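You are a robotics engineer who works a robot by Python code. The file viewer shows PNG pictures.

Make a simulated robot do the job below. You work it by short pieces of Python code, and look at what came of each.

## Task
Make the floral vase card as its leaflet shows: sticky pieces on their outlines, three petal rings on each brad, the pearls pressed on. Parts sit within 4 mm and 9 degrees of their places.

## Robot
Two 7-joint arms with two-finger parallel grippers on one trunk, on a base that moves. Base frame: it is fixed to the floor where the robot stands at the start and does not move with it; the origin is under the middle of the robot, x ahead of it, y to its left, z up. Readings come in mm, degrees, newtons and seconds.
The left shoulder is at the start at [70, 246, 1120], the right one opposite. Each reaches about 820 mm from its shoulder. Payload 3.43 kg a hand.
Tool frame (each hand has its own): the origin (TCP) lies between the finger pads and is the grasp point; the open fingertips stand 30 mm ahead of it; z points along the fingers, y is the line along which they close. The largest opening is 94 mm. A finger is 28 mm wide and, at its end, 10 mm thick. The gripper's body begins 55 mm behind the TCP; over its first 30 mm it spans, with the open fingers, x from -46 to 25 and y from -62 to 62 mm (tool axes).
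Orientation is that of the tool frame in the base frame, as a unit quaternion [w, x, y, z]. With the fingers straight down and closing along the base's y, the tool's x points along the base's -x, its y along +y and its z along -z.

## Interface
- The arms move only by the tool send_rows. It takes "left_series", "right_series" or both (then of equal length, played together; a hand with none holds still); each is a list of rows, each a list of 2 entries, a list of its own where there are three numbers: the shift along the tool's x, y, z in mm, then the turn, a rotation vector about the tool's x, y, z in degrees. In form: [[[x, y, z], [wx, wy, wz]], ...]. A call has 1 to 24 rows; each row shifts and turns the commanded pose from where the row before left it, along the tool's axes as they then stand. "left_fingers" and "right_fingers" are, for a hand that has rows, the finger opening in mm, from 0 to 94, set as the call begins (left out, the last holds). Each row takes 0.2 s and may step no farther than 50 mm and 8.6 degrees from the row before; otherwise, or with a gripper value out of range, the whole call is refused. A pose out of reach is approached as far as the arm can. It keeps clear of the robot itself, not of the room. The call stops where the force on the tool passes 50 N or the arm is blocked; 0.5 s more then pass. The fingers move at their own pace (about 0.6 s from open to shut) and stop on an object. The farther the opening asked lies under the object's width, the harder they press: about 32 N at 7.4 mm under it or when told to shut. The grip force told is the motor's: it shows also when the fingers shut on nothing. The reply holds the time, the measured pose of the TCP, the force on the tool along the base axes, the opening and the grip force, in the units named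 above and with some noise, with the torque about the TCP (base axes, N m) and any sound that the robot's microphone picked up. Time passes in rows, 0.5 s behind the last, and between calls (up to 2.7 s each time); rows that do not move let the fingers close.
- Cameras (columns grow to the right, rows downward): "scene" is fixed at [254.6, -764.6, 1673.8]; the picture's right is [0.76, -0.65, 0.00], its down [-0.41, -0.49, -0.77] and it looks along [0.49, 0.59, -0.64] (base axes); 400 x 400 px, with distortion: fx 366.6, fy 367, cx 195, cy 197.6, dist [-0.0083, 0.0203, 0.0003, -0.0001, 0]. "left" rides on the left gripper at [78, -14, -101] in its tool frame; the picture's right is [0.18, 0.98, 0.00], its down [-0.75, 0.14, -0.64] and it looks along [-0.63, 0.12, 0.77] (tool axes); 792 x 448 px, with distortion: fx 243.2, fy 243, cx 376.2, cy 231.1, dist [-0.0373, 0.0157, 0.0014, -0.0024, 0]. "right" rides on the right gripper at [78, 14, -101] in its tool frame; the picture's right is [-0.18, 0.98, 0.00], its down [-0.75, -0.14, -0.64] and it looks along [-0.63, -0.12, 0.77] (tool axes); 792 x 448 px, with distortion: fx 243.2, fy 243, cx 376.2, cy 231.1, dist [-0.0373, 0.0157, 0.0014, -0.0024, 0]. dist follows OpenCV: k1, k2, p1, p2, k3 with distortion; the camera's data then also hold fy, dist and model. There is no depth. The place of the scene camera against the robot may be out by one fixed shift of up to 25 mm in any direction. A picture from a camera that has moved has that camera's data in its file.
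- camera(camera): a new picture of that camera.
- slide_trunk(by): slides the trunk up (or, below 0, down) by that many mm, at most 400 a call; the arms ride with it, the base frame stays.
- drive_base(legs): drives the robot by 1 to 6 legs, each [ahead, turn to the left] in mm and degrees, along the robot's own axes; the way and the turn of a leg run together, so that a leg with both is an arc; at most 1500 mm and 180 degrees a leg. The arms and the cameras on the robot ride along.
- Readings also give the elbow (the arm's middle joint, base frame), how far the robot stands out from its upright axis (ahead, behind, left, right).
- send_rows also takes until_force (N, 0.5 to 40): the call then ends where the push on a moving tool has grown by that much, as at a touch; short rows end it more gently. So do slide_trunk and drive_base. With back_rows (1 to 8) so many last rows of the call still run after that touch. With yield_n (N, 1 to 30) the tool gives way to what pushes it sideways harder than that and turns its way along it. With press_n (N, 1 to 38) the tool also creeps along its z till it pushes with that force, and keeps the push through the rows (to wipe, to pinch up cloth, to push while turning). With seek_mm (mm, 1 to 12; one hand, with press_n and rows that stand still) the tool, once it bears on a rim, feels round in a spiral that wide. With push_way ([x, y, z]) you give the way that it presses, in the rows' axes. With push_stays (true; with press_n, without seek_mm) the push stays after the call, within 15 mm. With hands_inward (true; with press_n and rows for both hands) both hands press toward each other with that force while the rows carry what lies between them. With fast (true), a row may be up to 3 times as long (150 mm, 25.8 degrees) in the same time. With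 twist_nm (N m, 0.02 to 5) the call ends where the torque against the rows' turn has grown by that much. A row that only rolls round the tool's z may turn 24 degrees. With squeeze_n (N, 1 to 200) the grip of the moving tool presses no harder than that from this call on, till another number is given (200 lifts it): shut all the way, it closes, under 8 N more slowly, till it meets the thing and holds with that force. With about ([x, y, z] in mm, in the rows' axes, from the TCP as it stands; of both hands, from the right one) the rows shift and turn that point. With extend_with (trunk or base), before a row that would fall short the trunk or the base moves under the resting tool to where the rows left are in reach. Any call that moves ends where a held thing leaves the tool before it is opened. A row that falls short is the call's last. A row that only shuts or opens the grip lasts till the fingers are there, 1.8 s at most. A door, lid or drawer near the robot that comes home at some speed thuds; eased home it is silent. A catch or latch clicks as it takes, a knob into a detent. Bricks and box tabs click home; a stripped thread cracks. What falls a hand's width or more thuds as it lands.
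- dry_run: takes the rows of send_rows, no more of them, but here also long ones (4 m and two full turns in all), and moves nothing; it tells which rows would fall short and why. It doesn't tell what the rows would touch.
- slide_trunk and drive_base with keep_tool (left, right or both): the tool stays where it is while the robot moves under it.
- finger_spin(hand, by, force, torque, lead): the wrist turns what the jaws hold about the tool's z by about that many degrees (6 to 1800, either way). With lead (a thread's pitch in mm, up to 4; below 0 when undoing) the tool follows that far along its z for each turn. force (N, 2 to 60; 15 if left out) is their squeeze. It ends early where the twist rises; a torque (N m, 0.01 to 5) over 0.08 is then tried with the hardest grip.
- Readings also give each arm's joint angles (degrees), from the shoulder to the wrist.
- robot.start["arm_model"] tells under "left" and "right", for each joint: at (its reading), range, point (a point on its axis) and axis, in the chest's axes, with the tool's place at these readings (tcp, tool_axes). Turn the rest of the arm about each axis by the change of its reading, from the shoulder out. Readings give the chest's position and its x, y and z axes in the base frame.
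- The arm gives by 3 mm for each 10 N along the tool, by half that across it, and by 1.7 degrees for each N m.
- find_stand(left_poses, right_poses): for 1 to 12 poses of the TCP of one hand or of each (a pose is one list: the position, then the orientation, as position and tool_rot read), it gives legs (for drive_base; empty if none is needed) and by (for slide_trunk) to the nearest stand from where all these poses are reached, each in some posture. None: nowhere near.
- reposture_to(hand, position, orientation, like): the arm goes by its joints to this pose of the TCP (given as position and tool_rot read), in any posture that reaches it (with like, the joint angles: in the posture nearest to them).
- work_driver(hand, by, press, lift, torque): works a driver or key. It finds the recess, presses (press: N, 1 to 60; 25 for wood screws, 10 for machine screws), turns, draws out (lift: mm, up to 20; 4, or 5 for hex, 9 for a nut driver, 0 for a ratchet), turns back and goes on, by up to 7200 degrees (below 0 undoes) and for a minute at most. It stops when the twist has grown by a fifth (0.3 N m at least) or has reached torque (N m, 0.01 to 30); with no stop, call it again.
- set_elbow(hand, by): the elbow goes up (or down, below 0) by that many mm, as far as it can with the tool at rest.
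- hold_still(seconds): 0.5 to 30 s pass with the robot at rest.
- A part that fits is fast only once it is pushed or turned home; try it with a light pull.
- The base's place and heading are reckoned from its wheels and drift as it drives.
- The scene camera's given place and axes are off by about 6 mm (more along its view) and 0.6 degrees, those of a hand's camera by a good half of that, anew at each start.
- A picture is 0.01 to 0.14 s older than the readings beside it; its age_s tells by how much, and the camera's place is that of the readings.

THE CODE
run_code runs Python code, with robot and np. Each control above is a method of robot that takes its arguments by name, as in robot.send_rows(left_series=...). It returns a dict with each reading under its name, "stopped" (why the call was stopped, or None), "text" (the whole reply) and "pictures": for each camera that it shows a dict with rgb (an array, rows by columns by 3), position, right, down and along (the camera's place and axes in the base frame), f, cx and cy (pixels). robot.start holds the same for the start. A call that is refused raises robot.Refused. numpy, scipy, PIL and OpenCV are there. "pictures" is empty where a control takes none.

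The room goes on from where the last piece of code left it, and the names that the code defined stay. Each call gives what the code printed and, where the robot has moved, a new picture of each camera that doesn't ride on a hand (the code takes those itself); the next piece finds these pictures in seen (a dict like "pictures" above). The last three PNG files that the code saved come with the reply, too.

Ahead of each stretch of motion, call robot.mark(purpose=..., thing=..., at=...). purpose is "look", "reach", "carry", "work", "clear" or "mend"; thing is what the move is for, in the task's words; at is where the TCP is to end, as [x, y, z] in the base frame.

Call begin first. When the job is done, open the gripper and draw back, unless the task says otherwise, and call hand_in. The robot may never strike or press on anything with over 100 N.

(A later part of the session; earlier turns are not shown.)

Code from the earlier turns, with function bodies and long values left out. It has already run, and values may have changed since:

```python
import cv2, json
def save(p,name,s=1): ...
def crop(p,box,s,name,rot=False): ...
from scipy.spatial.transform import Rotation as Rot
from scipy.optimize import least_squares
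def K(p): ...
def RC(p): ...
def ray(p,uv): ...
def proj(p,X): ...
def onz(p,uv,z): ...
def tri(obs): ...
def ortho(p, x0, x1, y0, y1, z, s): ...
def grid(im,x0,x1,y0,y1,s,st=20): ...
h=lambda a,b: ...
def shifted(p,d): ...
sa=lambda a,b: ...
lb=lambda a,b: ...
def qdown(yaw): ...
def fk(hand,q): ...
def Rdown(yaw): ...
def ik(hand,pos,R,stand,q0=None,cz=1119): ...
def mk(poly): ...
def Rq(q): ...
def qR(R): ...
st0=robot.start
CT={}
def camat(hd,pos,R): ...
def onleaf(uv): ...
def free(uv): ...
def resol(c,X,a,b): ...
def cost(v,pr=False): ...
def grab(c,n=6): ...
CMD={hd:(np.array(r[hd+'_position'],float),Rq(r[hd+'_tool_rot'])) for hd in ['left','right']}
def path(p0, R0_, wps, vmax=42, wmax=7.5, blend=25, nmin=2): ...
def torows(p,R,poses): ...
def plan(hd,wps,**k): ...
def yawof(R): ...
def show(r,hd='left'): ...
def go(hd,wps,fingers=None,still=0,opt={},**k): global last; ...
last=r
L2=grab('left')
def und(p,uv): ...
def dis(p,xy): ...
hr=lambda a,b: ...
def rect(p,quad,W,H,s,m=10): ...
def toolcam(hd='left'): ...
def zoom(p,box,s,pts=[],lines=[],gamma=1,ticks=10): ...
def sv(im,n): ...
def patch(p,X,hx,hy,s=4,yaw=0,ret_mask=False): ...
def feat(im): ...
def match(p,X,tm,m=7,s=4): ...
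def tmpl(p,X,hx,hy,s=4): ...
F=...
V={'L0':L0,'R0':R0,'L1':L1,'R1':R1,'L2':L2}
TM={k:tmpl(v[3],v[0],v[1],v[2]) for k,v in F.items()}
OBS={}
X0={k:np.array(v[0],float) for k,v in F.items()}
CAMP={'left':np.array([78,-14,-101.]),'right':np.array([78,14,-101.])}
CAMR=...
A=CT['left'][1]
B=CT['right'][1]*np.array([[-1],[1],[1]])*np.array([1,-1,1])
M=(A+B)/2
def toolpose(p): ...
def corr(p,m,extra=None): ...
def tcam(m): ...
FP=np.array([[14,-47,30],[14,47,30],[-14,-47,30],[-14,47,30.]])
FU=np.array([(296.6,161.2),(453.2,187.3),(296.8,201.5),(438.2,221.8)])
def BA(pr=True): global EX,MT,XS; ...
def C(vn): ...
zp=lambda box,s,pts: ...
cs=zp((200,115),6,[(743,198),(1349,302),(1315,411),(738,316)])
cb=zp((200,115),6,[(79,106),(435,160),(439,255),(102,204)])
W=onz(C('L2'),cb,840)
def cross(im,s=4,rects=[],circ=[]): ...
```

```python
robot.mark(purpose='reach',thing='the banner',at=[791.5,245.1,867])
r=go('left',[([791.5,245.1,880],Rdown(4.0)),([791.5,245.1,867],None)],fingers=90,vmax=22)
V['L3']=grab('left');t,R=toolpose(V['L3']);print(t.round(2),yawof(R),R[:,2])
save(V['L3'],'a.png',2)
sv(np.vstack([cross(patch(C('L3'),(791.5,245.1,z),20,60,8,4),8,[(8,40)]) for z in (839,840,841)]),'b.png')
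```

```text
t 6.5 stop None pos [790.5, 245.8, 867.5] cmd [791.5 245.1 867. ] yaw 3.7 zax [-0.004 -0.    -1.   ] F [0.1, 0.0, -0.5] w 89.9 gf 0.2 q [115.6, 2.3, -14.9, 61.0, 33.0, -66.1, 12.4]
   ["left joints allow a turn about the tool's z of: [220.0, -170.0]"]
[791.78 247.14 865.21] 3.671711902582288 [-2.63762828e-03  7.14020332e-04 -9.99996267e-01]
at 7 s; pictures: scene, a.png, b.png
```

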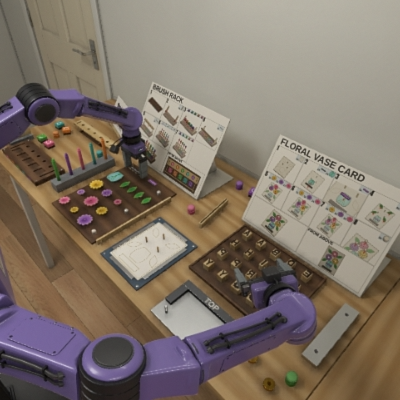

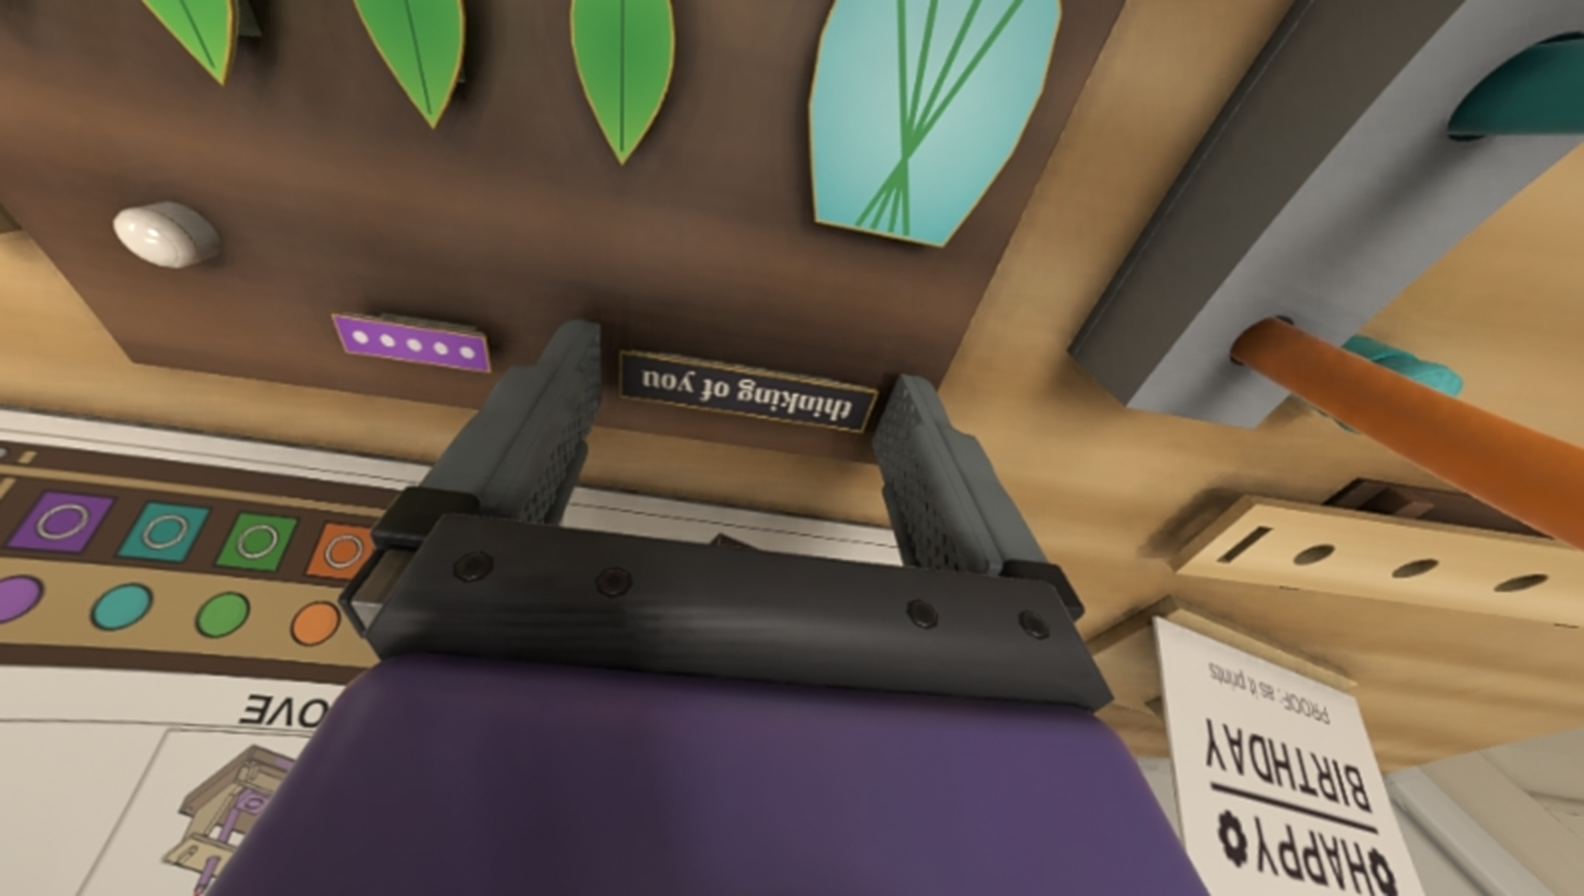

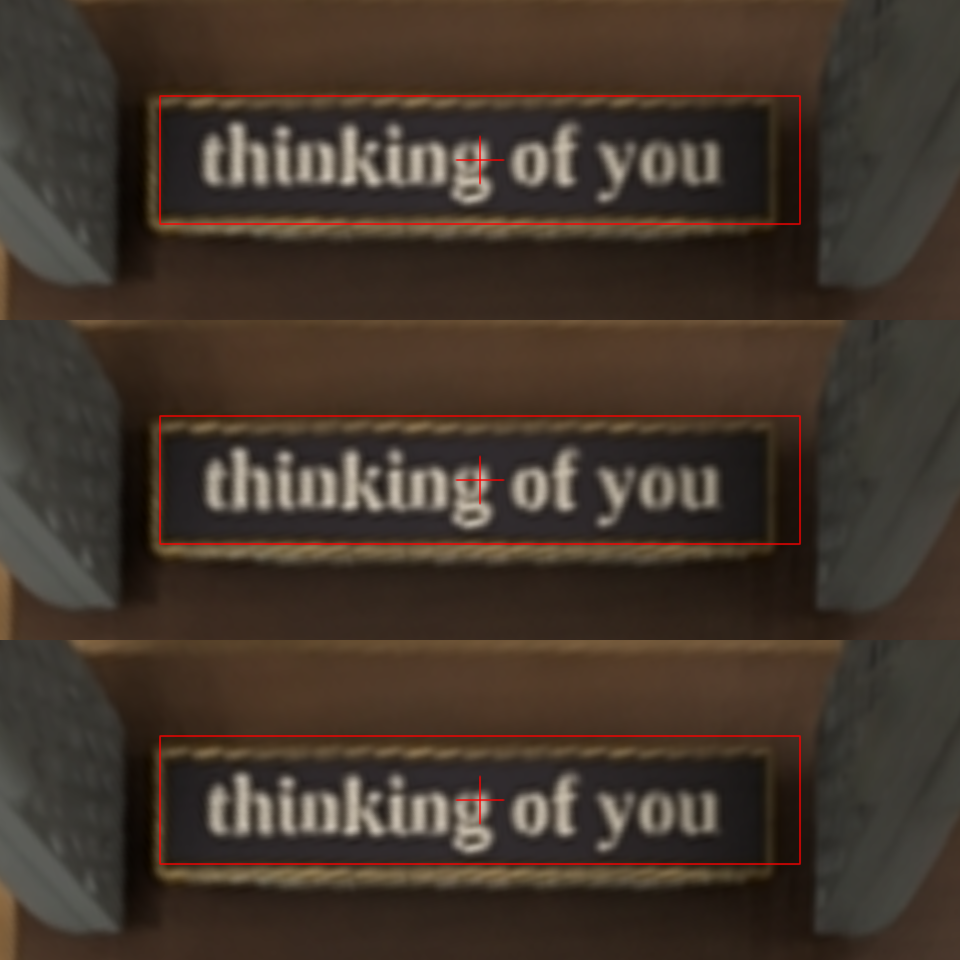

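```python
A=[]
for i in range(5):
    r=robot.hold_still(seconds=.5);p=robot.camera(camera='left')['pictures']['left'];p['cam']='left';t,R=toolpose(p)
    Rr=Rq(r['left_tool_rot']);Rb=np.array(r['chest axes']).T
    pf,Rf,_=fk('left',r['left_joint angles']);pf=Rb@pf+r['chest position']
    print(r['t'],r['left_position'],round(yawof(Rr),2),Rr[:2,2].round(4),'| cam',t.round(1),round(yawof(R),2),R[:2,2].round(4),'| fk',pf.round(1),r['chest position'],r['left_force'])
```

```text
7.0 [790.4, 245.9, 867.6] 3.67 [-0.004  -0.0001] | cam [791.7 247.2 865.3] 3.69 [-0.0023  0.0008] | fk [790.6 247.9 867.2] [124.1, -8.0, 1120.1] [0.0, -0.2, -0.3]
7.5 [790.5, 245.8, 867.7] 3.67 [-0.004  -0.0001] | cam [791.8 247.2 865.4] 3.68 [-0.0023  0.0008] | fk [790.6 247.9 867.2] [124.1, -8.0, 1120.1] [0.5, -0.1, 0.1]
8.0 [790.4, 245.8, 867.6] 3.67 [-0.004  -0.0001] | cam [791.7 247.2 865.3] 3.69 [-0.0023  0.0009] | fk [790.6 247.9 867.2] [124.1, -8.0, 1120.1] [0.9, -0.2, 0.1]
8.6 [790.4, 245.9, 867.7] 3.67 [-0.004  -0.0001] | cam [791.8 247.2 865.3] 3.69 [-0.0023  0.0009] | fk [790.6 247.9 867.2] [124.1, -8.0, 1120.1] [0.2, -0.5, 0.3]
9.1 [790.4, 245.9, 867.7] 3.67 [-0.004  -0.0001] | cam [791.7 247.2 865.3] 3.69 [-0.0023  0.0008] | fk [790.6 247.9 867.2] [124.1, -8.0, 1120.1] [-1.0, -0.1, -0.5]
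at 9 s; pictures: scene
```

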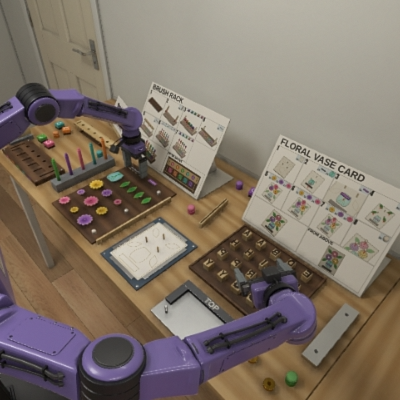

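```python
V['L0']['rd']=(np.array(st0['left_position']),Rq(st0['left_tool_rot']));V['R0']['rd']=(np.array(st0['right_position']),Rq(st0['right_tool_rot']))
V['L1']['rd']=(np.array([657.2,236.8,1093.9]),Rq([-0.001,0.068,0.998,0]));V['R1']['rd']=(np.array([466.3,-120.6,1071.9]),Rq([-0.001,0.068,0.998,0]))
V['L2']['rd']=(np.array([787.4,246.0,918.2]),Rq(r['left_tool_rot']));V['R2']['rd']=(np.array([702.6,-458.5,975.9]),Rq(r['right_tool_rot']))
V['L3']['rd']=(np.array(r['left_position']),Rq(r['left_tool_rot']))
def toolpose0(p):
    R=RC(p).T@CAMR[p['cam']];return p['position']-R@CAMP[p['cam']],R
def toolpose(p):
    t,R=toolpose0(p)
    if 'rd' in p:
        t2,R2_=p['rd'];t=.25*t+.75*t2;R=Rot.from_matrix(np.array([R,R2_])).mean().as_matrix()
    return t,R
def addobs(vn,keys=None,thr=.6,m=6):
    p=C(vn);o=[]
    for k in (keys or TM):
        if k not in XS: continue
        mm=match(p,XS[k],TM[k],m)
        if mm and mm[1]>thr: OBS[vn,k]=mm[0];o.append('%s %.2f'%(k,mm[1]))
    print(vn,o)
# templates anew from the sharpest view, centred on the parts
def newfeat(k,vn,X,hx,hy):
    X=np.array(X,float);X0[k]=X;XS[k]=X;TM[k]=tmpl(C(vn),X,hx,hy)
    for key in [q for q in OBS if q[1]==k]: del OBS[key]
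    for v in V:
        c=C(v);Xv=X+([-3.5,.3,0] if v in('L0','R0') else 0)
        if v=='R2': continue
        mm=match(c,Xv,TM[k],6)
        if mm and mm[1]>.6: OBS[v,k]=mm[0]
    print(k,[v for v in V if (v,k) in OBS])
newfeat('banner','L2',(791.4,245.2,840),7,36)
newfeat('band','L2',(798.4,146.8,840),9,24)
newfeat('vaseT','L2',(726,266,840),15,27)
newfeat('leaf1t','L2',(728,201,840),12,13)
newfeat('leaf2t','L2',(733,160,840),11,12)
newfeat('leaf3t','L2',(738,118,840),9,10)
import inspect
def BA(pr=True,sp=.5,sr=.08):
    global MT,XS,EX
    ks=[k for k in X0 if sum(1 for (vn,kk) in OBS if kk==k)>=2];vs=[v for v in V if any(q[0]==v for q in OBS)]
    def un(x): return {'left':x[:6],'right':x[6:12]},x[12:15],x[15:15+6*len(vs)].reshape(-1,6),x[15+6*len(vs):].reshape(-1,3)
    idx={vn:[i for i,k in enumerate(ks) if (vn,k) in OBS] for vn in vs};UV={vn:np.array([OBS[vn,ks[i]] for i in idx[vn]]).reshape(-1,2) for vn in vs}
    TP={vn:toolpose(V[vn]) for vn in vs}
    def f(x,det=False):
        m,b,e,X=un(x);o=[];Rm={c:CAMR[c]@Rot.from_rotvec(np.radians(m[c][3:])).as_matrix().T for c in m};Re=Rot.from_rotvec(np.radians(e[:,3:])).as_matrix()
        for j,vn in enumerate(vs):
            if not idx[vn]: continue
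            Xv=X[idx[vn]];c=V[vn]['cam']
            if vn in('L0','R0'): Xv=Xv@Rot.from_euler('z',b[2],degrees=True).as_matrix().T+[b[0],b[1],0]
            R=Re[j]@TP[vn][1];q=((Xv-TP[vn][0]-e[j,:3])@R-CAMP[c]-m[c][:3])@Rm[c].T
            d=dis(V[vn],q[:,:2]/q[:,2:])-UV[vn];o.append(d.ravel()/.3)
            if det: print(vn,'rms %.2f'%np.sqrt((d**2).mean()),'extra',e[j].round(2),[(ks[i],dd.round(1).tolist()) for i,dd in zip(idx[vn],d) if np.abs(dd).max()>.8])
        o.append((proj(tcam(m['left']),FP)-FU).ravel()/.9)
        o+=[m['left']/([2.5]*3+[.35]*3),m['right']/([2.5]*3+[.35]*3),b/[5,5,.5],(e/([sp]*3+[sr]*3)).ravel()]
        for k in ['Y','Pu','Pk']: o.append((X[ks.index(k+'b')]-X[ks.index(k+'t')])[:2]/.2)
        for g in GROUPS:
            z=np.array([X[ks.index(k),2] for k in g if k in ks]);o.append((z-z.mean())/.25)
        return np.concatenate(o)
    x=np.r_[MT['left'],MT['right'],-3.5,.4,0,np.array([EX.get(v,np.zeros(6)) for v in vs]).ravel(),np.array([XS.get(k,X0[k]) for k in ks]).ravel()]
    r=least_squares(f,x,loss='soft_l1',f_scale=2,max_nfev=15);m,b,e,X=un(r.x);MT=m;XS.update(zip(ks,X));EX.update(zip(vs,e))
    sd=np.sqrt(np.diag(np.linalg.inv(r.jac.T@r.jac)))
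    print('mounts',{k:v.round(2) for k,v in m.items()},'sd',sd[:6].round(2),'base',b.round(2))
    print('finger res',(proj(tcam(m['left']),FP)-FU).round(1).tolist())
    if pr:
        f(r.x,True)
        print('; '.join('%s %s'%(k,X[i].round(1)) for i,k in enumerate(ks)))
GROUPS=[['cvase','cban','cl1','cl2','cl3','cl4','Yb','Pub','Pkb'],['leaf1','leaf2','leaf3','leaf4','leaf1t','leaf2t','leaf3t'],['vase','vaseT'],['Yt','Put','Pkt']]
BA()
c=C('L3');print(c['t'],c['R'].T@(XS['banner']-c['t']))
```

```text
banner ['L0', 'L1', 'R1', 'L2', 'L3']
band ['L1', 'R1', 'L2']
vaseT ['L0', 'L1', 'R1', 'L2', 'L3']
leaf1t ['L1', 'R1', 'L2', 'L3']
leaf2t ['L1', 'R1', 'L2', 'L3']
leaf3t ['R1', 'L2']
mounts {'left': array([ 1.5 ,  1.03, -0.67, -0.04, -0.16,  0.15]), 'right': array([ 0.48,  1.23,  0.95,  0.16, -0.12,  0.02])} sd [0.52 0.47 0.66 0.13 0.12 0.15] base [-2.63  0.44 -0.08]
finger res [[0.4, -0.2], [-0.7, -0.0], [1.1, 0.0], [-0.9, 0.6]]
L0 rms 0.18 extra [ 0.15 -0.11  0.44 -0.05 -0.03  0.03] []
R0 rms 0.07 extra [-0.12  0.11  0.17  0.05 -0.    0.01] []
L1 rms 0.15 extra [-0.13  0.51 -0.06  0.05  0.01 -0.01] []
R1 rms 0.10 extra [ 0.38 -0.11  0.01 -0.04 -0.03 -0.03] []
L2 rms 0.14 extra [-0.14  0.1  -0.16  0.01  0.01  0.03] []
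R2 rms 0.31 extra [ 0.06  0.05 -0.36 -0.04 -0.01 -0.01] []
L3 rms 0.14 extra [-0.17 -0.55  0.06 -0.01  0.   -0.04] []
vase [708.7 265.5 838.3]; leaf1 [713.7 200.4 838.5]; leaf2 [716.6 159.  838.5]; band [799.1 146.3 838.2]; banner [791.7 245.3 838.8]; yelL [630.7 266.1 840.3]; purM [635.5 198.4 840.5]; pinkS [640.3 130.2 840.7]; purS [567.6 261.7 840.5]; yelM [576.6 126.9 840.5]; pinkM [504.7 256.6 840. ]; yelS [510.2 188.8 840.5]; purL [514.4 120.6 840.4]; cvase [ 577.1 -110.7  829.3]; cban [ 534.1 -113.3  829.3]; cl3 [586.5 -62.9 829.2]; cl4 [ 592.  -156.1  829.3]; cl2 [ 671.1 -144.4  829.2]; vaseT [726.  266.3 838.4]; leaf1t [728.1 200.7 838.6]; leaf2t [733.5 159.5 838.5]; Yb [ 624.6 -135.5  829.4]; Yt [ 624.6 -135.4  850.1]; Pub [620.8 -79.8 829.3]; Put [620.7 -79.7 850.1]; Pkb [ 668.4 -104.4  829.4]; Pkt [ 668.4 -104.3  850. ]; leaf3t [738.3 117.3 838.5]
[790.56954061 245.66388953 867.13417064] [-1.24457466 -0.47806321 28.36650414]
at 9 s; pictures: none, as the robot has not moved
```

```python
Z=[[0,0,0],[0,0,0]]
def snap(name,n=6,cam='left'):
    p=grab(cam,n);p['rd']=(np.array(last[cam+'_position']),Rq(last[cam+'_tool_rot']));V[name]=p;return p
def grip(w,sq=None,n=1):
    global last
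    k={} if sq is None else dict(squeeze_n=sq)
    last=robot.send_rows(left_series=[Z]*n,left_fingers=w,**k);show(last);return last
go('left',[([792.6,244.7,865.3],Rdown(4.2))],nmin=1)
robot.mark(purpose='reach',thing='the banner',at=[792.6,244.7,865.3])
grip(0,12)
p=snap('L4');tc=tcam(MT['left']);
def inhand(p,z,hx,hy,s=8,x0=0,y0=0):
    c=tcam(MT['left']);c['rgb']=p['rgb']
    xs=-hx+x0+(np.arange(int(2*hx*s))+.5)/s; ys=hy+y0-(np.arange(int(2*hy*s))+.5)/s
    X,Y=np.meshgrid(xs,ys,indexing='ij');uv=proj(c,np.stack([X,Y,np.full_like(X,z)],-1)).astype(np.float32)
    return cv2.remap(p['rgb'],uv[...,0],uv[...,1],cv2.INTER_CUBIC)
def gam(im,g): return (255*(im/255.)**g).astype(np.uint8)
sv(np.vstack([cross(gam(inhand(p,z,22,60,10),.7),10,[(8,40)]) for z in (26.7,30)]),'a.png')
```

```text
t 9.8 stop None pos [792.5, 246.5, 864.4] cmd [792.6 244.7 865.3] yaw 4.1 zax [-0.004 -0.    -1.   ] F [-1.0, 0.4, 0.3] w 89.9 gf 0.1 q [115.1, 2.3, -15.0, 60.2, 33.2, -66.4, 13.2]
   ["left joints allow a turn about the tool's z of: [220.0, -170.0]"]
t 11.4 stop None pos [792.3, 246.7, 864.0] cmd [792.6 244.7 865.3] yaw 4.2 zax [ 0.    -0.004 -1.   ] F [-0.3, -0.8, 0.5] w 79.3 gf 10.1 q [115.3, 2.4, -14.8, 60.6, 33.2, -65.9, 12.8]
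   ["left joints allow a turn about the tool's z of: [220.0, -170.0]"]
at 11 s; pictures: scene, a.png
```

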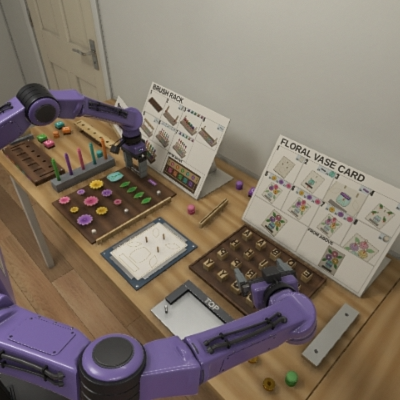

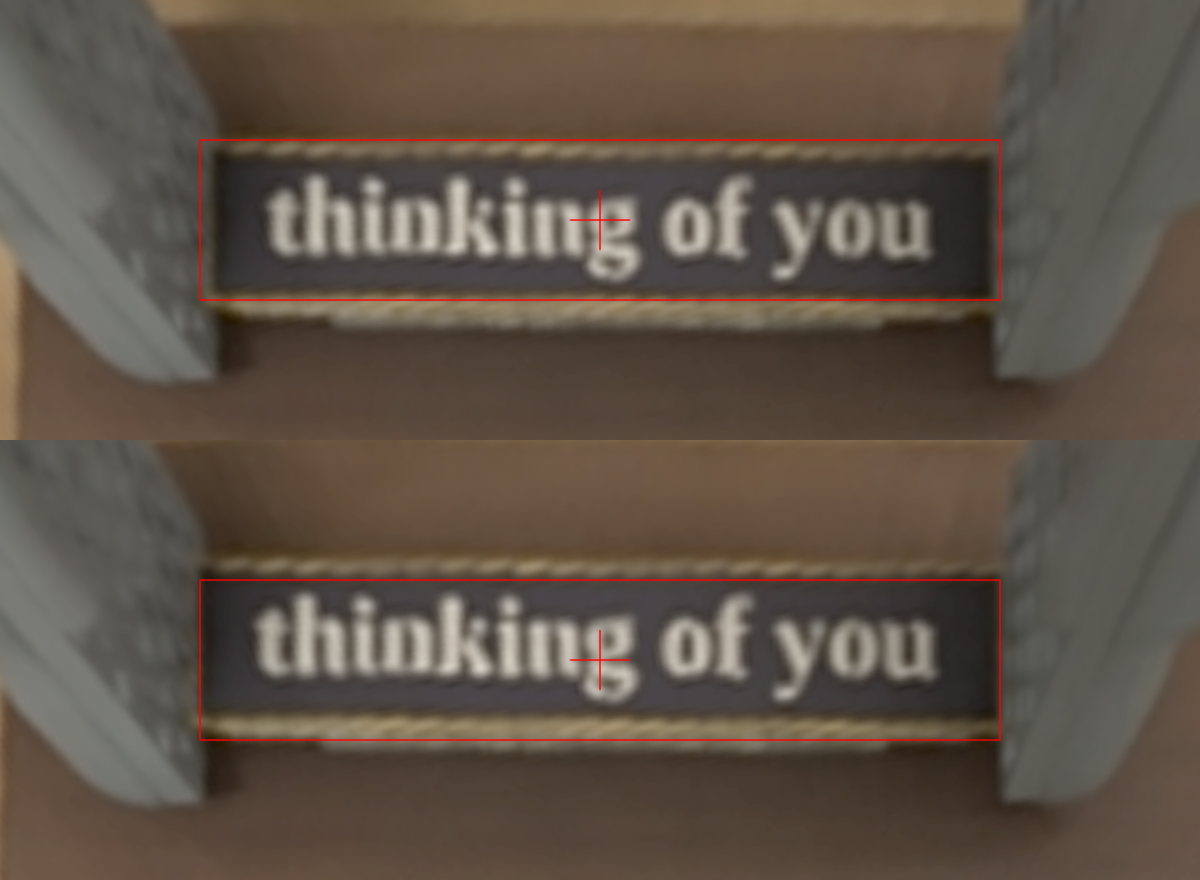

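```python
robot.mark(purpose='carry',thing='the banner',at=[534.5,-113.3,860])
go('left',[([792.6,244.7,905],None),([740,170,918],None),([570,-65,915],None),([534.5,-113.3,892],Rdown(3.8))],blend=35)
p=snap('L5');save(p,'a.png',2);q=snap('R5',cam='right')
sv(zoom(q,(480,20,700,180),6,ticks=0,gamma=.8)[::-1,::-1],'b.png')
b=(500,720,-200,-20);sv(grid(ortho(C('L5'),*b,829.3,5),*b,5),'c.png')
```

```text
t 14.8 stop None pos [531.6, -112.5, 891.8] cmd [ 534.5 -113.3  892. ] yaw 3.8 zax [ 0.  0. -1.] F [0.0, 0.0, 0.5] w 79.3 gf 9.3 q [138.7, -15.9, 38.1, 97.9, -8.6, -49.2, 79.5]
   ["left joints allow a turn about the tool's z of: [300.0, 0.0]"]
at 15 s; pictures: scene, a.png, b.png, c.png
```

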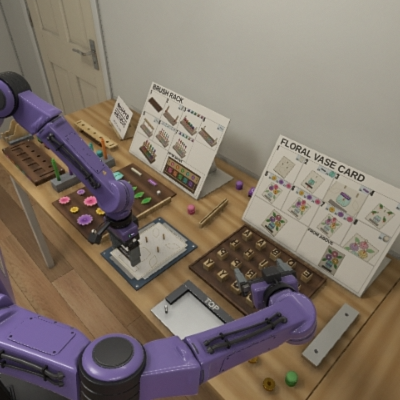

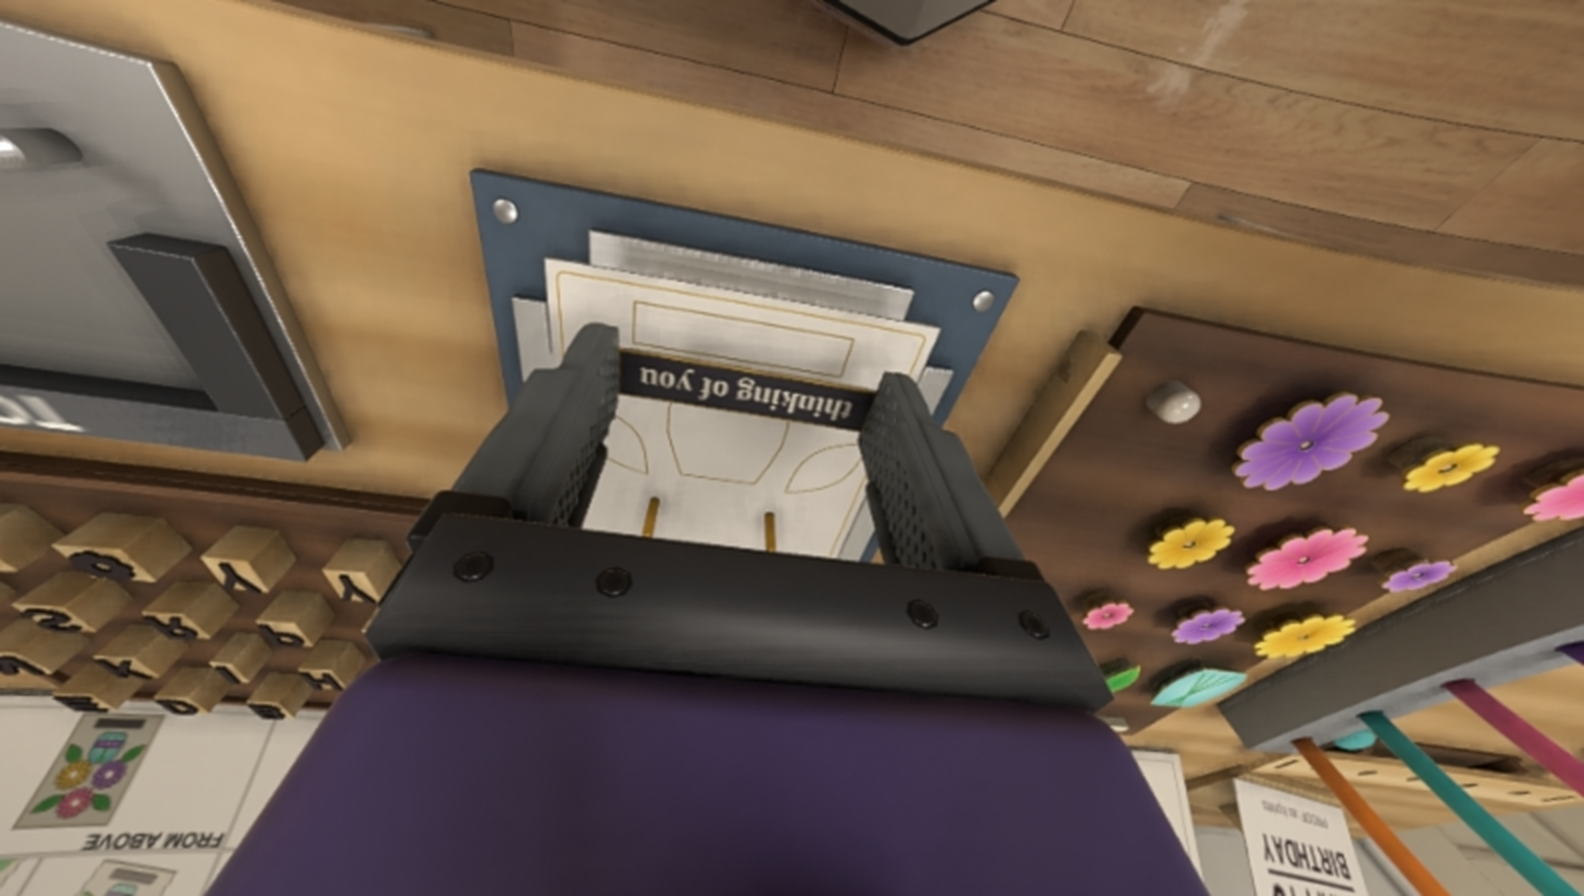

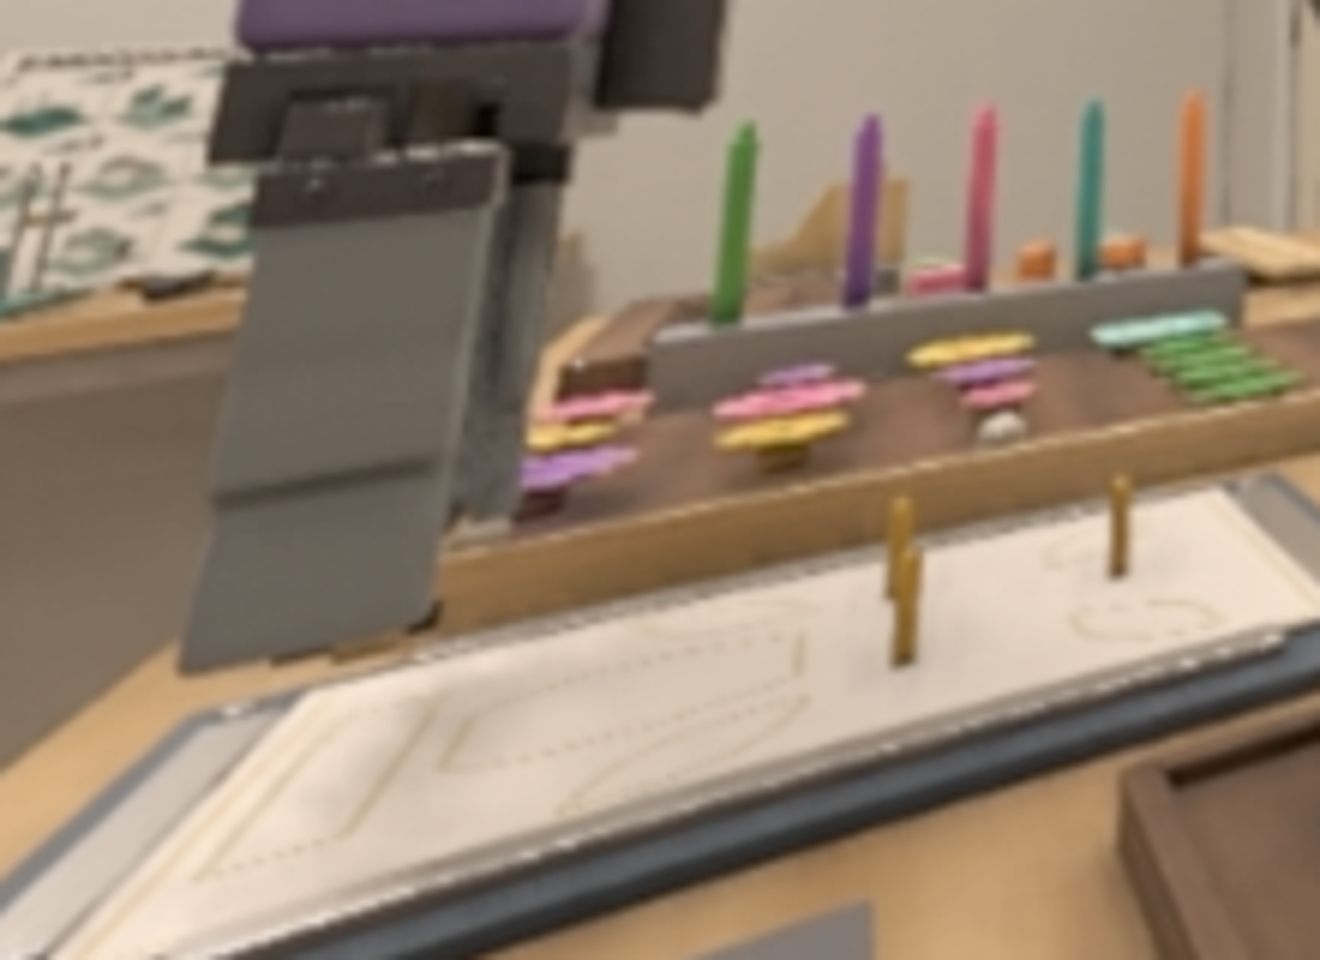

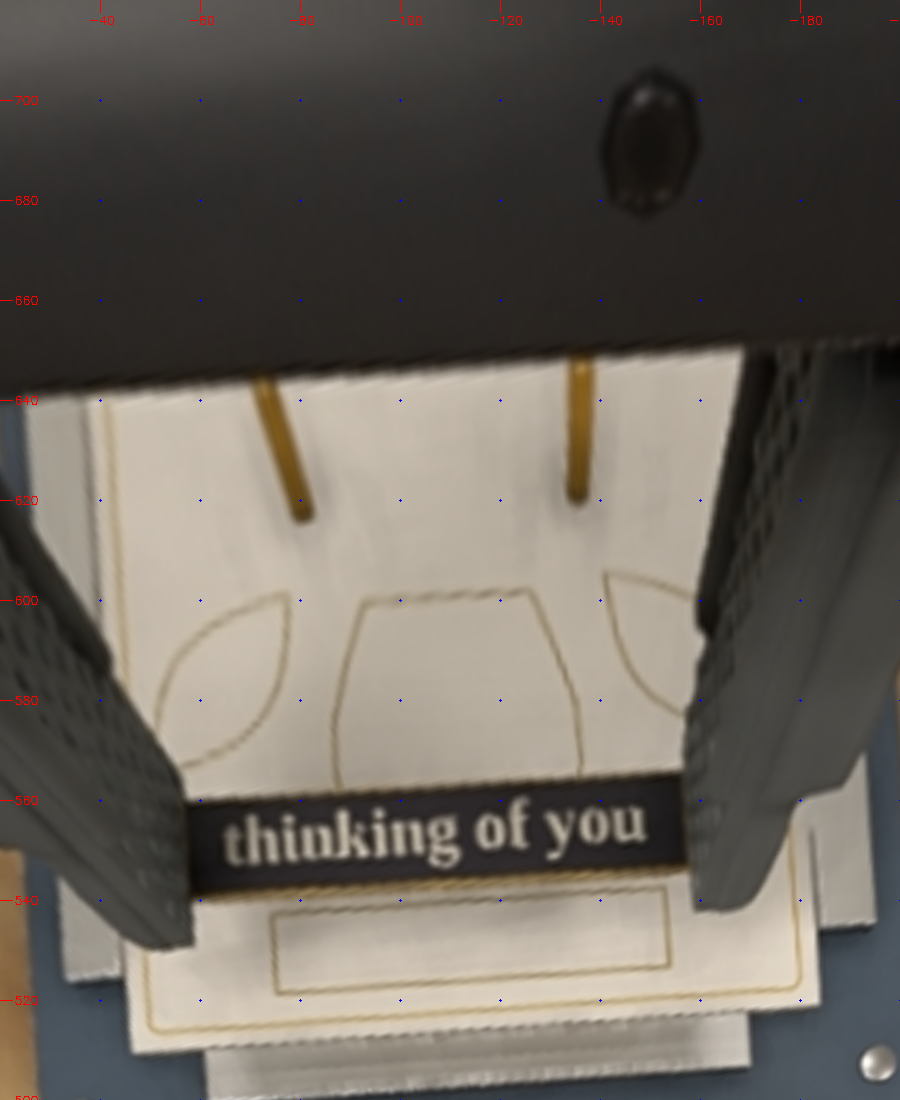

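```python
def snap(name,n=6,cam='left'):
    p=grab(cam,n);p['rd']=(np.array(last[cam+'_position']),Rq(last[cam+'_tool_rot']));p['cmd']=CMD[cam];p['w']=last[cam+'_gripper_width'];V[name]=p;return p
V['L2']['cmd']=(np.array([788,245,918.]),Rdown(3.9));V['L3']['cmd']=(np.array([791.5,245.1,867]),Rdown(4));V['L4']['cmd']=(np.array([792.6,244.7,865.3]),Rdown(4.2));V['L5']['cmd']=CMD['left']
V['R2']['cmd']=CMD['right'];R5=V.pop('R5')
def toolpose(p):
    t,R=toolpose0(p);ts=[t,p['rd'][0]];Rs=[R,p['rd'][1]];w=[1,1]
    if 'cmd' in p: ts.append(p['cmd'][0]);Rs.append(p['cmd'][1]);w.append(2.5)
    return np.average(ts,0,w),Rot.from_matrix(np.array(Rs)).mean().as_matrix()
for v in ['L2','L3','L4','L5']: print(v,V[v]['cmd'][0],V[v]['rd'][0],toolpose0(V[v])[0].round(1))
def gmask(w,held=None):
    c=tcam(MT['left']);m=mk([(200,896),(350,680),(380,655),(320,600),(360,520),(440,505),(1050,570),(1098,610),(1118,700),(1135,735),(1215,896)])
    for s in (1,-1):
        P_=np.array([[x,s*(w/2+d),z] for x in (-15,15) for d,z in [(-.7,31),(11,31),(18,8),(-.7,-50),(24,-50)]],float)
        cv2.fillConvexPoly(m,cv2.convexHull(proj(c,P_).astype(np.int32)),0)
    if held is not None:
        hx,hy=held;P_=np.array([[x,y,z] for x in (-hx,hx) for y in (-hy,hy) for z in (25,31)],float)
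        cv2.fillConvexPoly(m,cv2.convexHull(proj(c,P_).astype(np.int32)),0)
    return m
V['L5']['mask']=gmask(79.3,(8,40));V['L4']['mask']=gmask(79.3,(8,40))
EX={};
addobs('L4',['vaseT','leaf1t','leaf2t','band'])
addobs('L5',['purL','yelS','yelM','pinkL','purS','purM','yelL','pinkS'],thr=.5)
newfeat('cbanL','L5',(527,-76,829.3),13,14);newfeat('cbanR','L5',(532,-152,829.3),13,14);newfeat('cvT','L5',(598,-109,829.3),12,36)
GROUPS[0]+=['cbanL','cbanR','cvT']
BA(sp=.6)
sv(np.vstack([cross(patch(C(v),(534.1,-113.3,829.3),20,70,8,3.8),8,[(8,40)]) for v in ['L5','R1']]),'a.png')
```

```text
L2 [788. 245. 918.] [787.4 246.  918.2] [788.2 245.  918.2]
L3 [791.5 245.1 867. ] [790.4 245.9 867.7] [791.8 247.1 865.2]
L4 [792.6 244.7 865.3] [792.3 246.7 864. ] [793.  246.1 864.2]
L5 [ 534.5 -113.3  892. ] [ 531.6 -112.5  891.8] [ 533.9 -110.3  890.8]
L4 ['vaseT 0.99', 'leaf1t 0.95', 'band 0.96']
L5 ['purL 0.77', 'yelS 0.90', 'yelM 0.61', 'purS 0.74', 'purM 0.78', 'yelL 0.75']
cbanL ['L5']
cbanR []
cvT ['L0', 'R0', 'L1', 'R1', 'L5']
mounts {'left': array([ 1.44,  1.08, -0.62, -0.07, -0.18,  0.16]), 'right': array([ 0.53,  0.67,  0.59,  0.1 , -0.06,  0.05])} sd [0.51 0.41 0.65 0.1  0.12 0.09] base [-2.63  0.6  -0.06]
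finger res [[0.1, -0.4], [-0.8, -0.3], [0.9, -0.1], [-1.0, 0.4]]
L0 rms 0.18 extra [ 0.13 -0.07  0.47 -0.04 -0.01  0.02] []
R0 rms 0.06 extra [-0.09  0.07  0.21  0.04 -0.01  0.  ] []
L1 rms 0.14 extra [-0.08  0.14 -0.2   0.03 -0.   -0.02] []
R1 rms 0.10 extra [ 0.71 -0.55 -0.14 -0.08 -0.04 -0.04] []
L2 rms 0.17 extra [ 0.02  0.36 -0.37  0.02  0.    0.01] []
R2 rms 0.30 extra [-0.39 -0.01 -0.74 -0.06  0.    0.03] [('Yt', [-0.0, -0.8])]
L3 rms 0.16 extra [-0.19 -0.24 -0.05 -0.    0.   -0.07] []
L4 rms 0.07 extra [-0.05  0.1   0.29 -0.01  0.    0.03] []
L5 rms 0.05 extra [ 0.02  0.17  0.49  0.01 -0.    0.03] []
vase [709.5 265.6 837.6]; leaf1 [714.5 200.3 837.6]; leaf2 [717.3 158.9 837.6]; band [799.9 145.9 837.3]; banner [792.7 245.3 837.9]; yelL [631.3 266.2 839.7]; purM [636.1 198.3 839.8]; pinkS [640.9 130.  839.8]; purS [568.1 261.9 839.8]; yelM [577.1 126.8 839.6]; pinkM [505.  256.8 839.5]; yelS [510.5 188.8 839.8]; purL [514.8 120.5 839.5]; cvase [ 577.6 -111.5  827.9]; cban [ 534.4 -114.1  828. ]; cl3 [586.9 -63.6 827.9]; cl4 [ 592.5 -157.1  828. ]; cl2 [ 671.6 -145.3  828. ]; vaseT [726.7 266.2 837.7]; leaf1t [728.9 200.5 837.7]; leaf2t [734.3 159.2 837.7]; Yb [ 625.2 -136.5  828.2]; Yt [ 625.2 -136.3  848.9]; Pub [621.4 -80.6 828. ]; Put [621.2 -80.5 848.9]; Pkb [ 669.1 -105.3  828.1]; Pkt [ 669.  -105.2  848.8]; leaf3t [739.2 117.  837.6]; cvT [ 600.  -108.4  827.9]
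at 15 s; pictures: a.png
```

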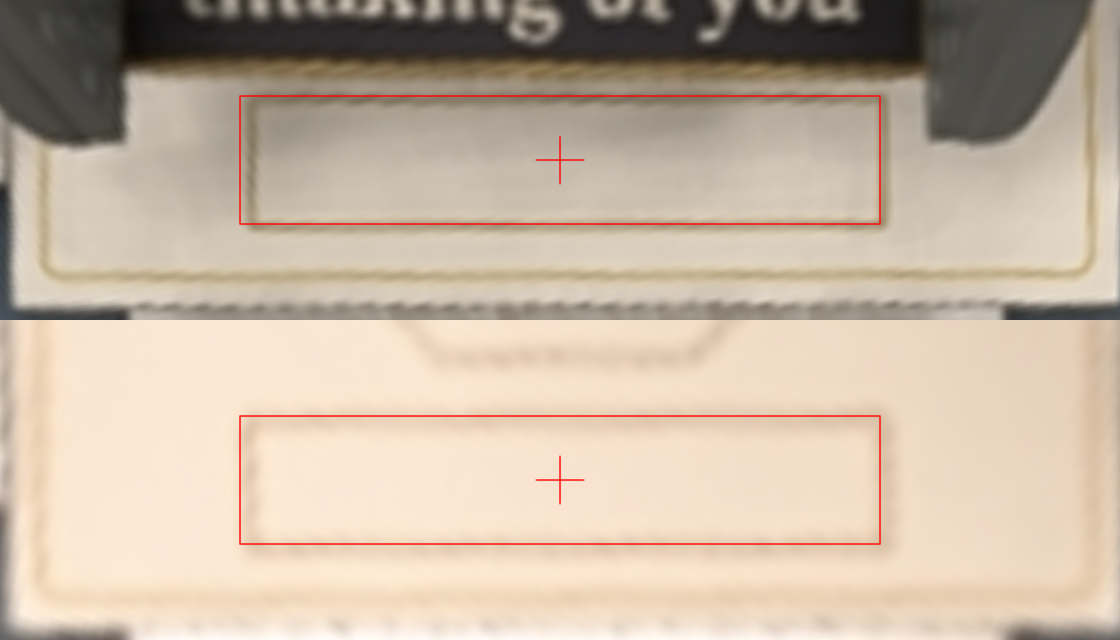

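```python
c=C('L5');off=c['t']-CMD['left'][0];print(off,yawof(c['R']))
tgt=np.array([534.4,-114.1,0])-off*[1,1,0]
go('left',[(tgt+[0,0,872],Rdown(3.8)),(tgt+[0,0,861],None)],vmax=18)
def touch(dz,f,step=1.0,**k):
    global last
    n=int(np.ceil(dz/step));p,R=CMD['left']
    last=robot.send_rows(left_series=[[[0,0,dz/n],[0,0,0]]]*n,until_force=f,**k)
    CMD['left']=(p+R[:,2]*dz,R);show(last);return last
p=snap('L6');sv(cross(gam(inhand(p,32,25,60,10),.8),10,[(8,40)]),'a.png')
```

```text
[-0.75912961  1.00967951  0.17448122] 3.8641715025319963
t 16.0 stop None pos [533.7, -114.0, 861.3] cmd [ 535.2 -115.1  861. ] yaw 3.8 zax [ 0.    -0.002 -1.   ] F [0.8, 0.4, -0.7] w 79.3 gf 9.5 q [131.7, -14.4, 39.2, 96.3, -18.9, -48.1, 85.8]
   ["left joints allow a turn about the tool's z of: [300.0, -10.0]"]
at 16 s; pictures: scene, a.png
```

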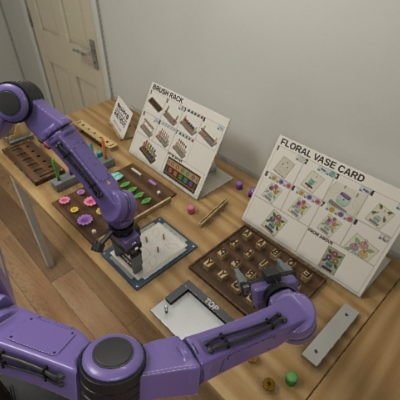

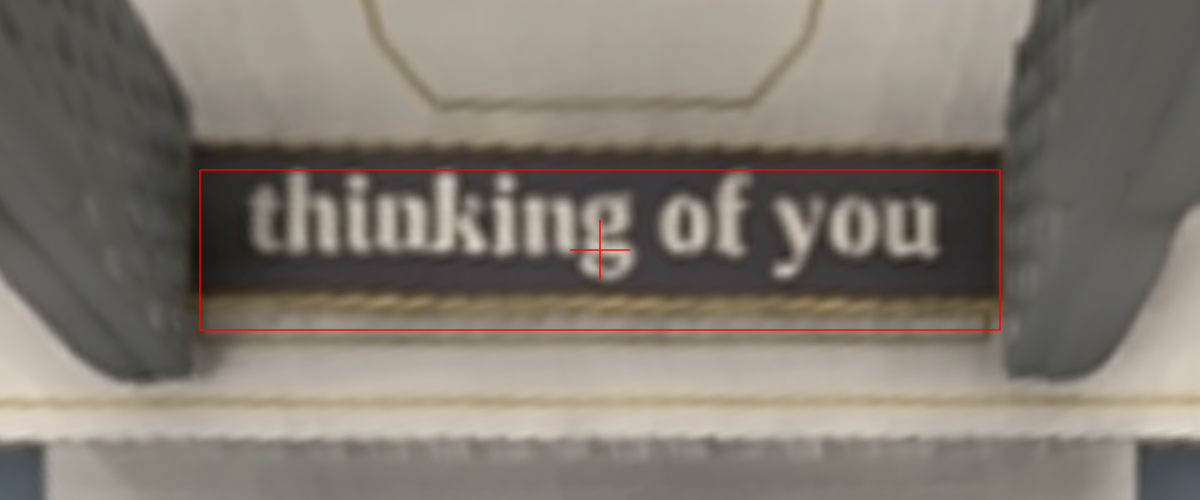

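```python
def touch(dz,f,step=1.0,side=(0,0),**k):
    global last
    n=int(np.ceil(dz/step));p,R=CMD['left']
    rows=[[[0,0,dz/n],[0,0,0]] for i in range(n)];rows[0][0][0]=float(side[0]);rows[0][0][1]=float(side[1])
    last=robot.send_rows(left_series=rows,until_force=f,**k)
    CMD['left']=(p+R@[side[0],side[1],dz],R);show(last);print(last['left_torque']);return last
robot.mark(purpose='work',thing='the banner',at=[535,-114.4,858])
touch(7,7,side=(0.2,0.8))
p=snap('L7');q=grab('right');sv(cross(gam(inhand(p,28,25,60,10),.8),10,[(8,40)]),'a.png');sv(zoom(q,(580,10,720,110),8,ticks=0,gamma=.8)[::-1,::-1],'b.png')
```

```text
t 17.8 stop stopped in row 7 (left hand): the force on the tool changed by as much as was asked; the commanded pose now lies on the row's line, as far along as the tool got pos [532.7, -111.9, 858.9] cmd [ 534.9 -114.3  854. ] yaw 3.8 zax [ 0.  0. -1.] F [0.1, 0.5, 0.9] w 79.3 gf 9.6 q [131.5, -14.5, 39.0, 96.4, -18.9, -47.8, 85.6]
   ["left joints allow a turn about the tool's z of: [300.0, -10.0]", "stopped in row 7 (left hand): the force on the tool changed by as much as was asked; the commanded pose now lies on the row's line, as far along as the tool got"]
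[0.02, -0.02, -0.02]
at 18 s; pictures: scene, a.png, b.png
```

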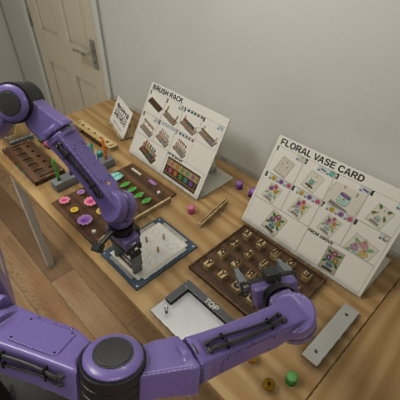

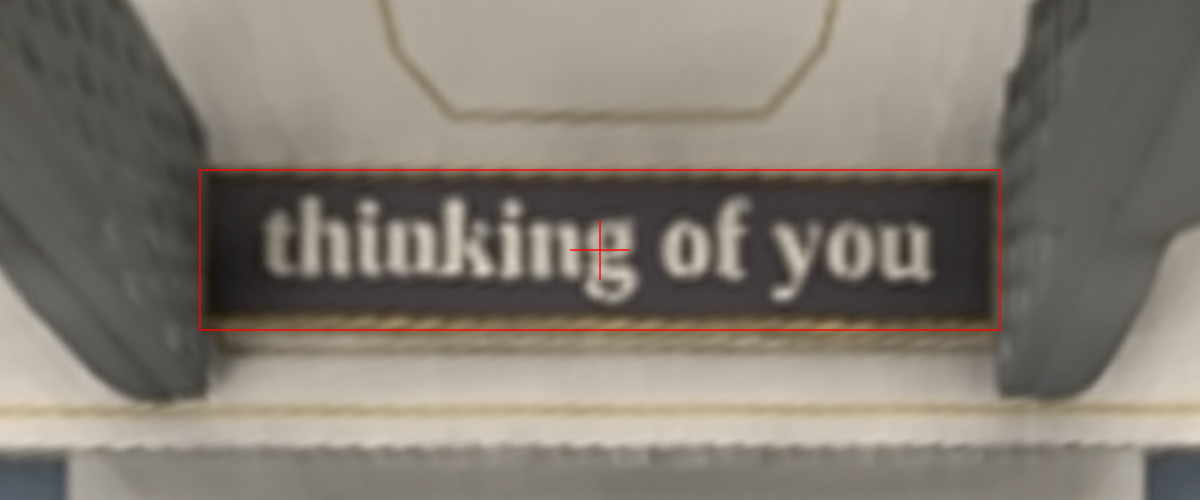

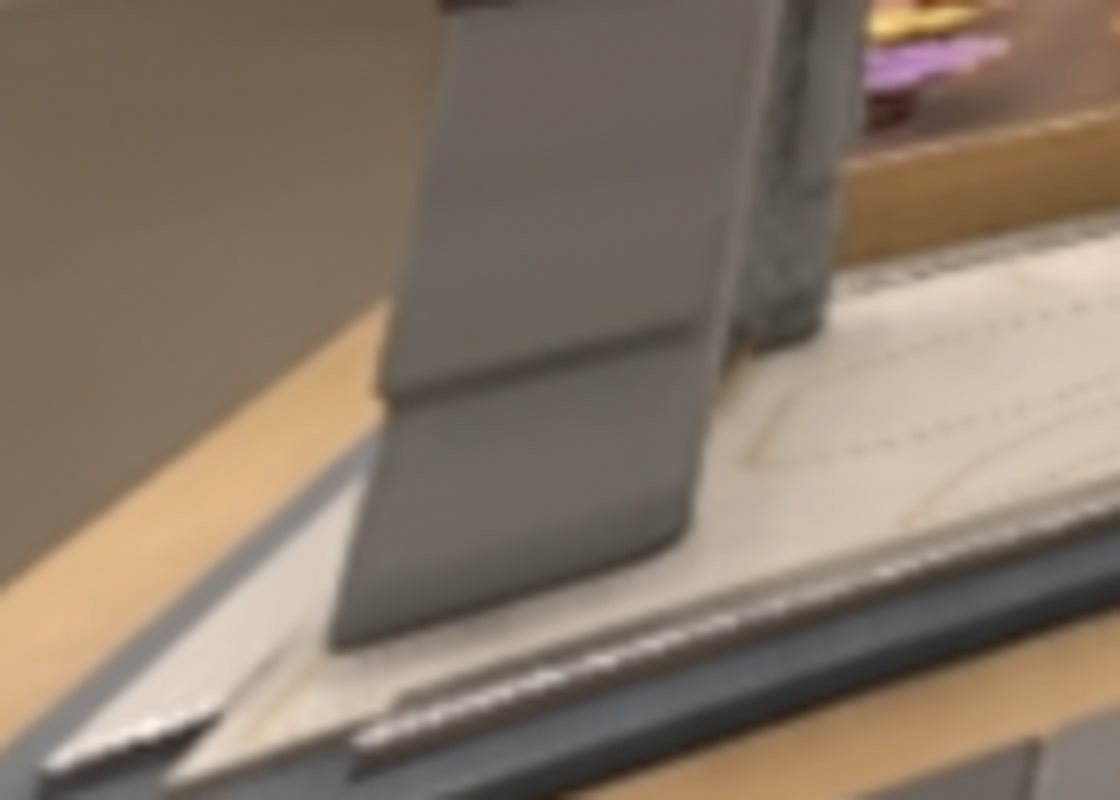

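```python
CMD['left']=(np.array([534.9,-114.3,858.4]),CMD['left'][1])
last=robot.send_rows(left_series=[[[0,0,-0.7],[0,0,0]]]*2+[Z]*2,until_force=3);show(last)
p=snap('L8');sv(np.vstack([cross(gam(inhand(V[v],28,25,75,8),.8),8,[(8,40)]) for v in ['L7','L8']]),'a.png')
```

```text
t 18.8 stop None pos [533.4, -112.7, 859.2] cmd [ 534.9 -114.3  858.4] yaw 3.8 zax [ 0.  0. -1.] F [0.3, 0.2, 0.1] w 79.3 gf 9.2 q [131.6, -14.4, 39.0, 96.4, -18.8, -47.9, 85.6]
   ["left joints allow a turn about the tool's z of: [300.0, -10.0]"]
at 19 s; pictures: scene, a.png
```

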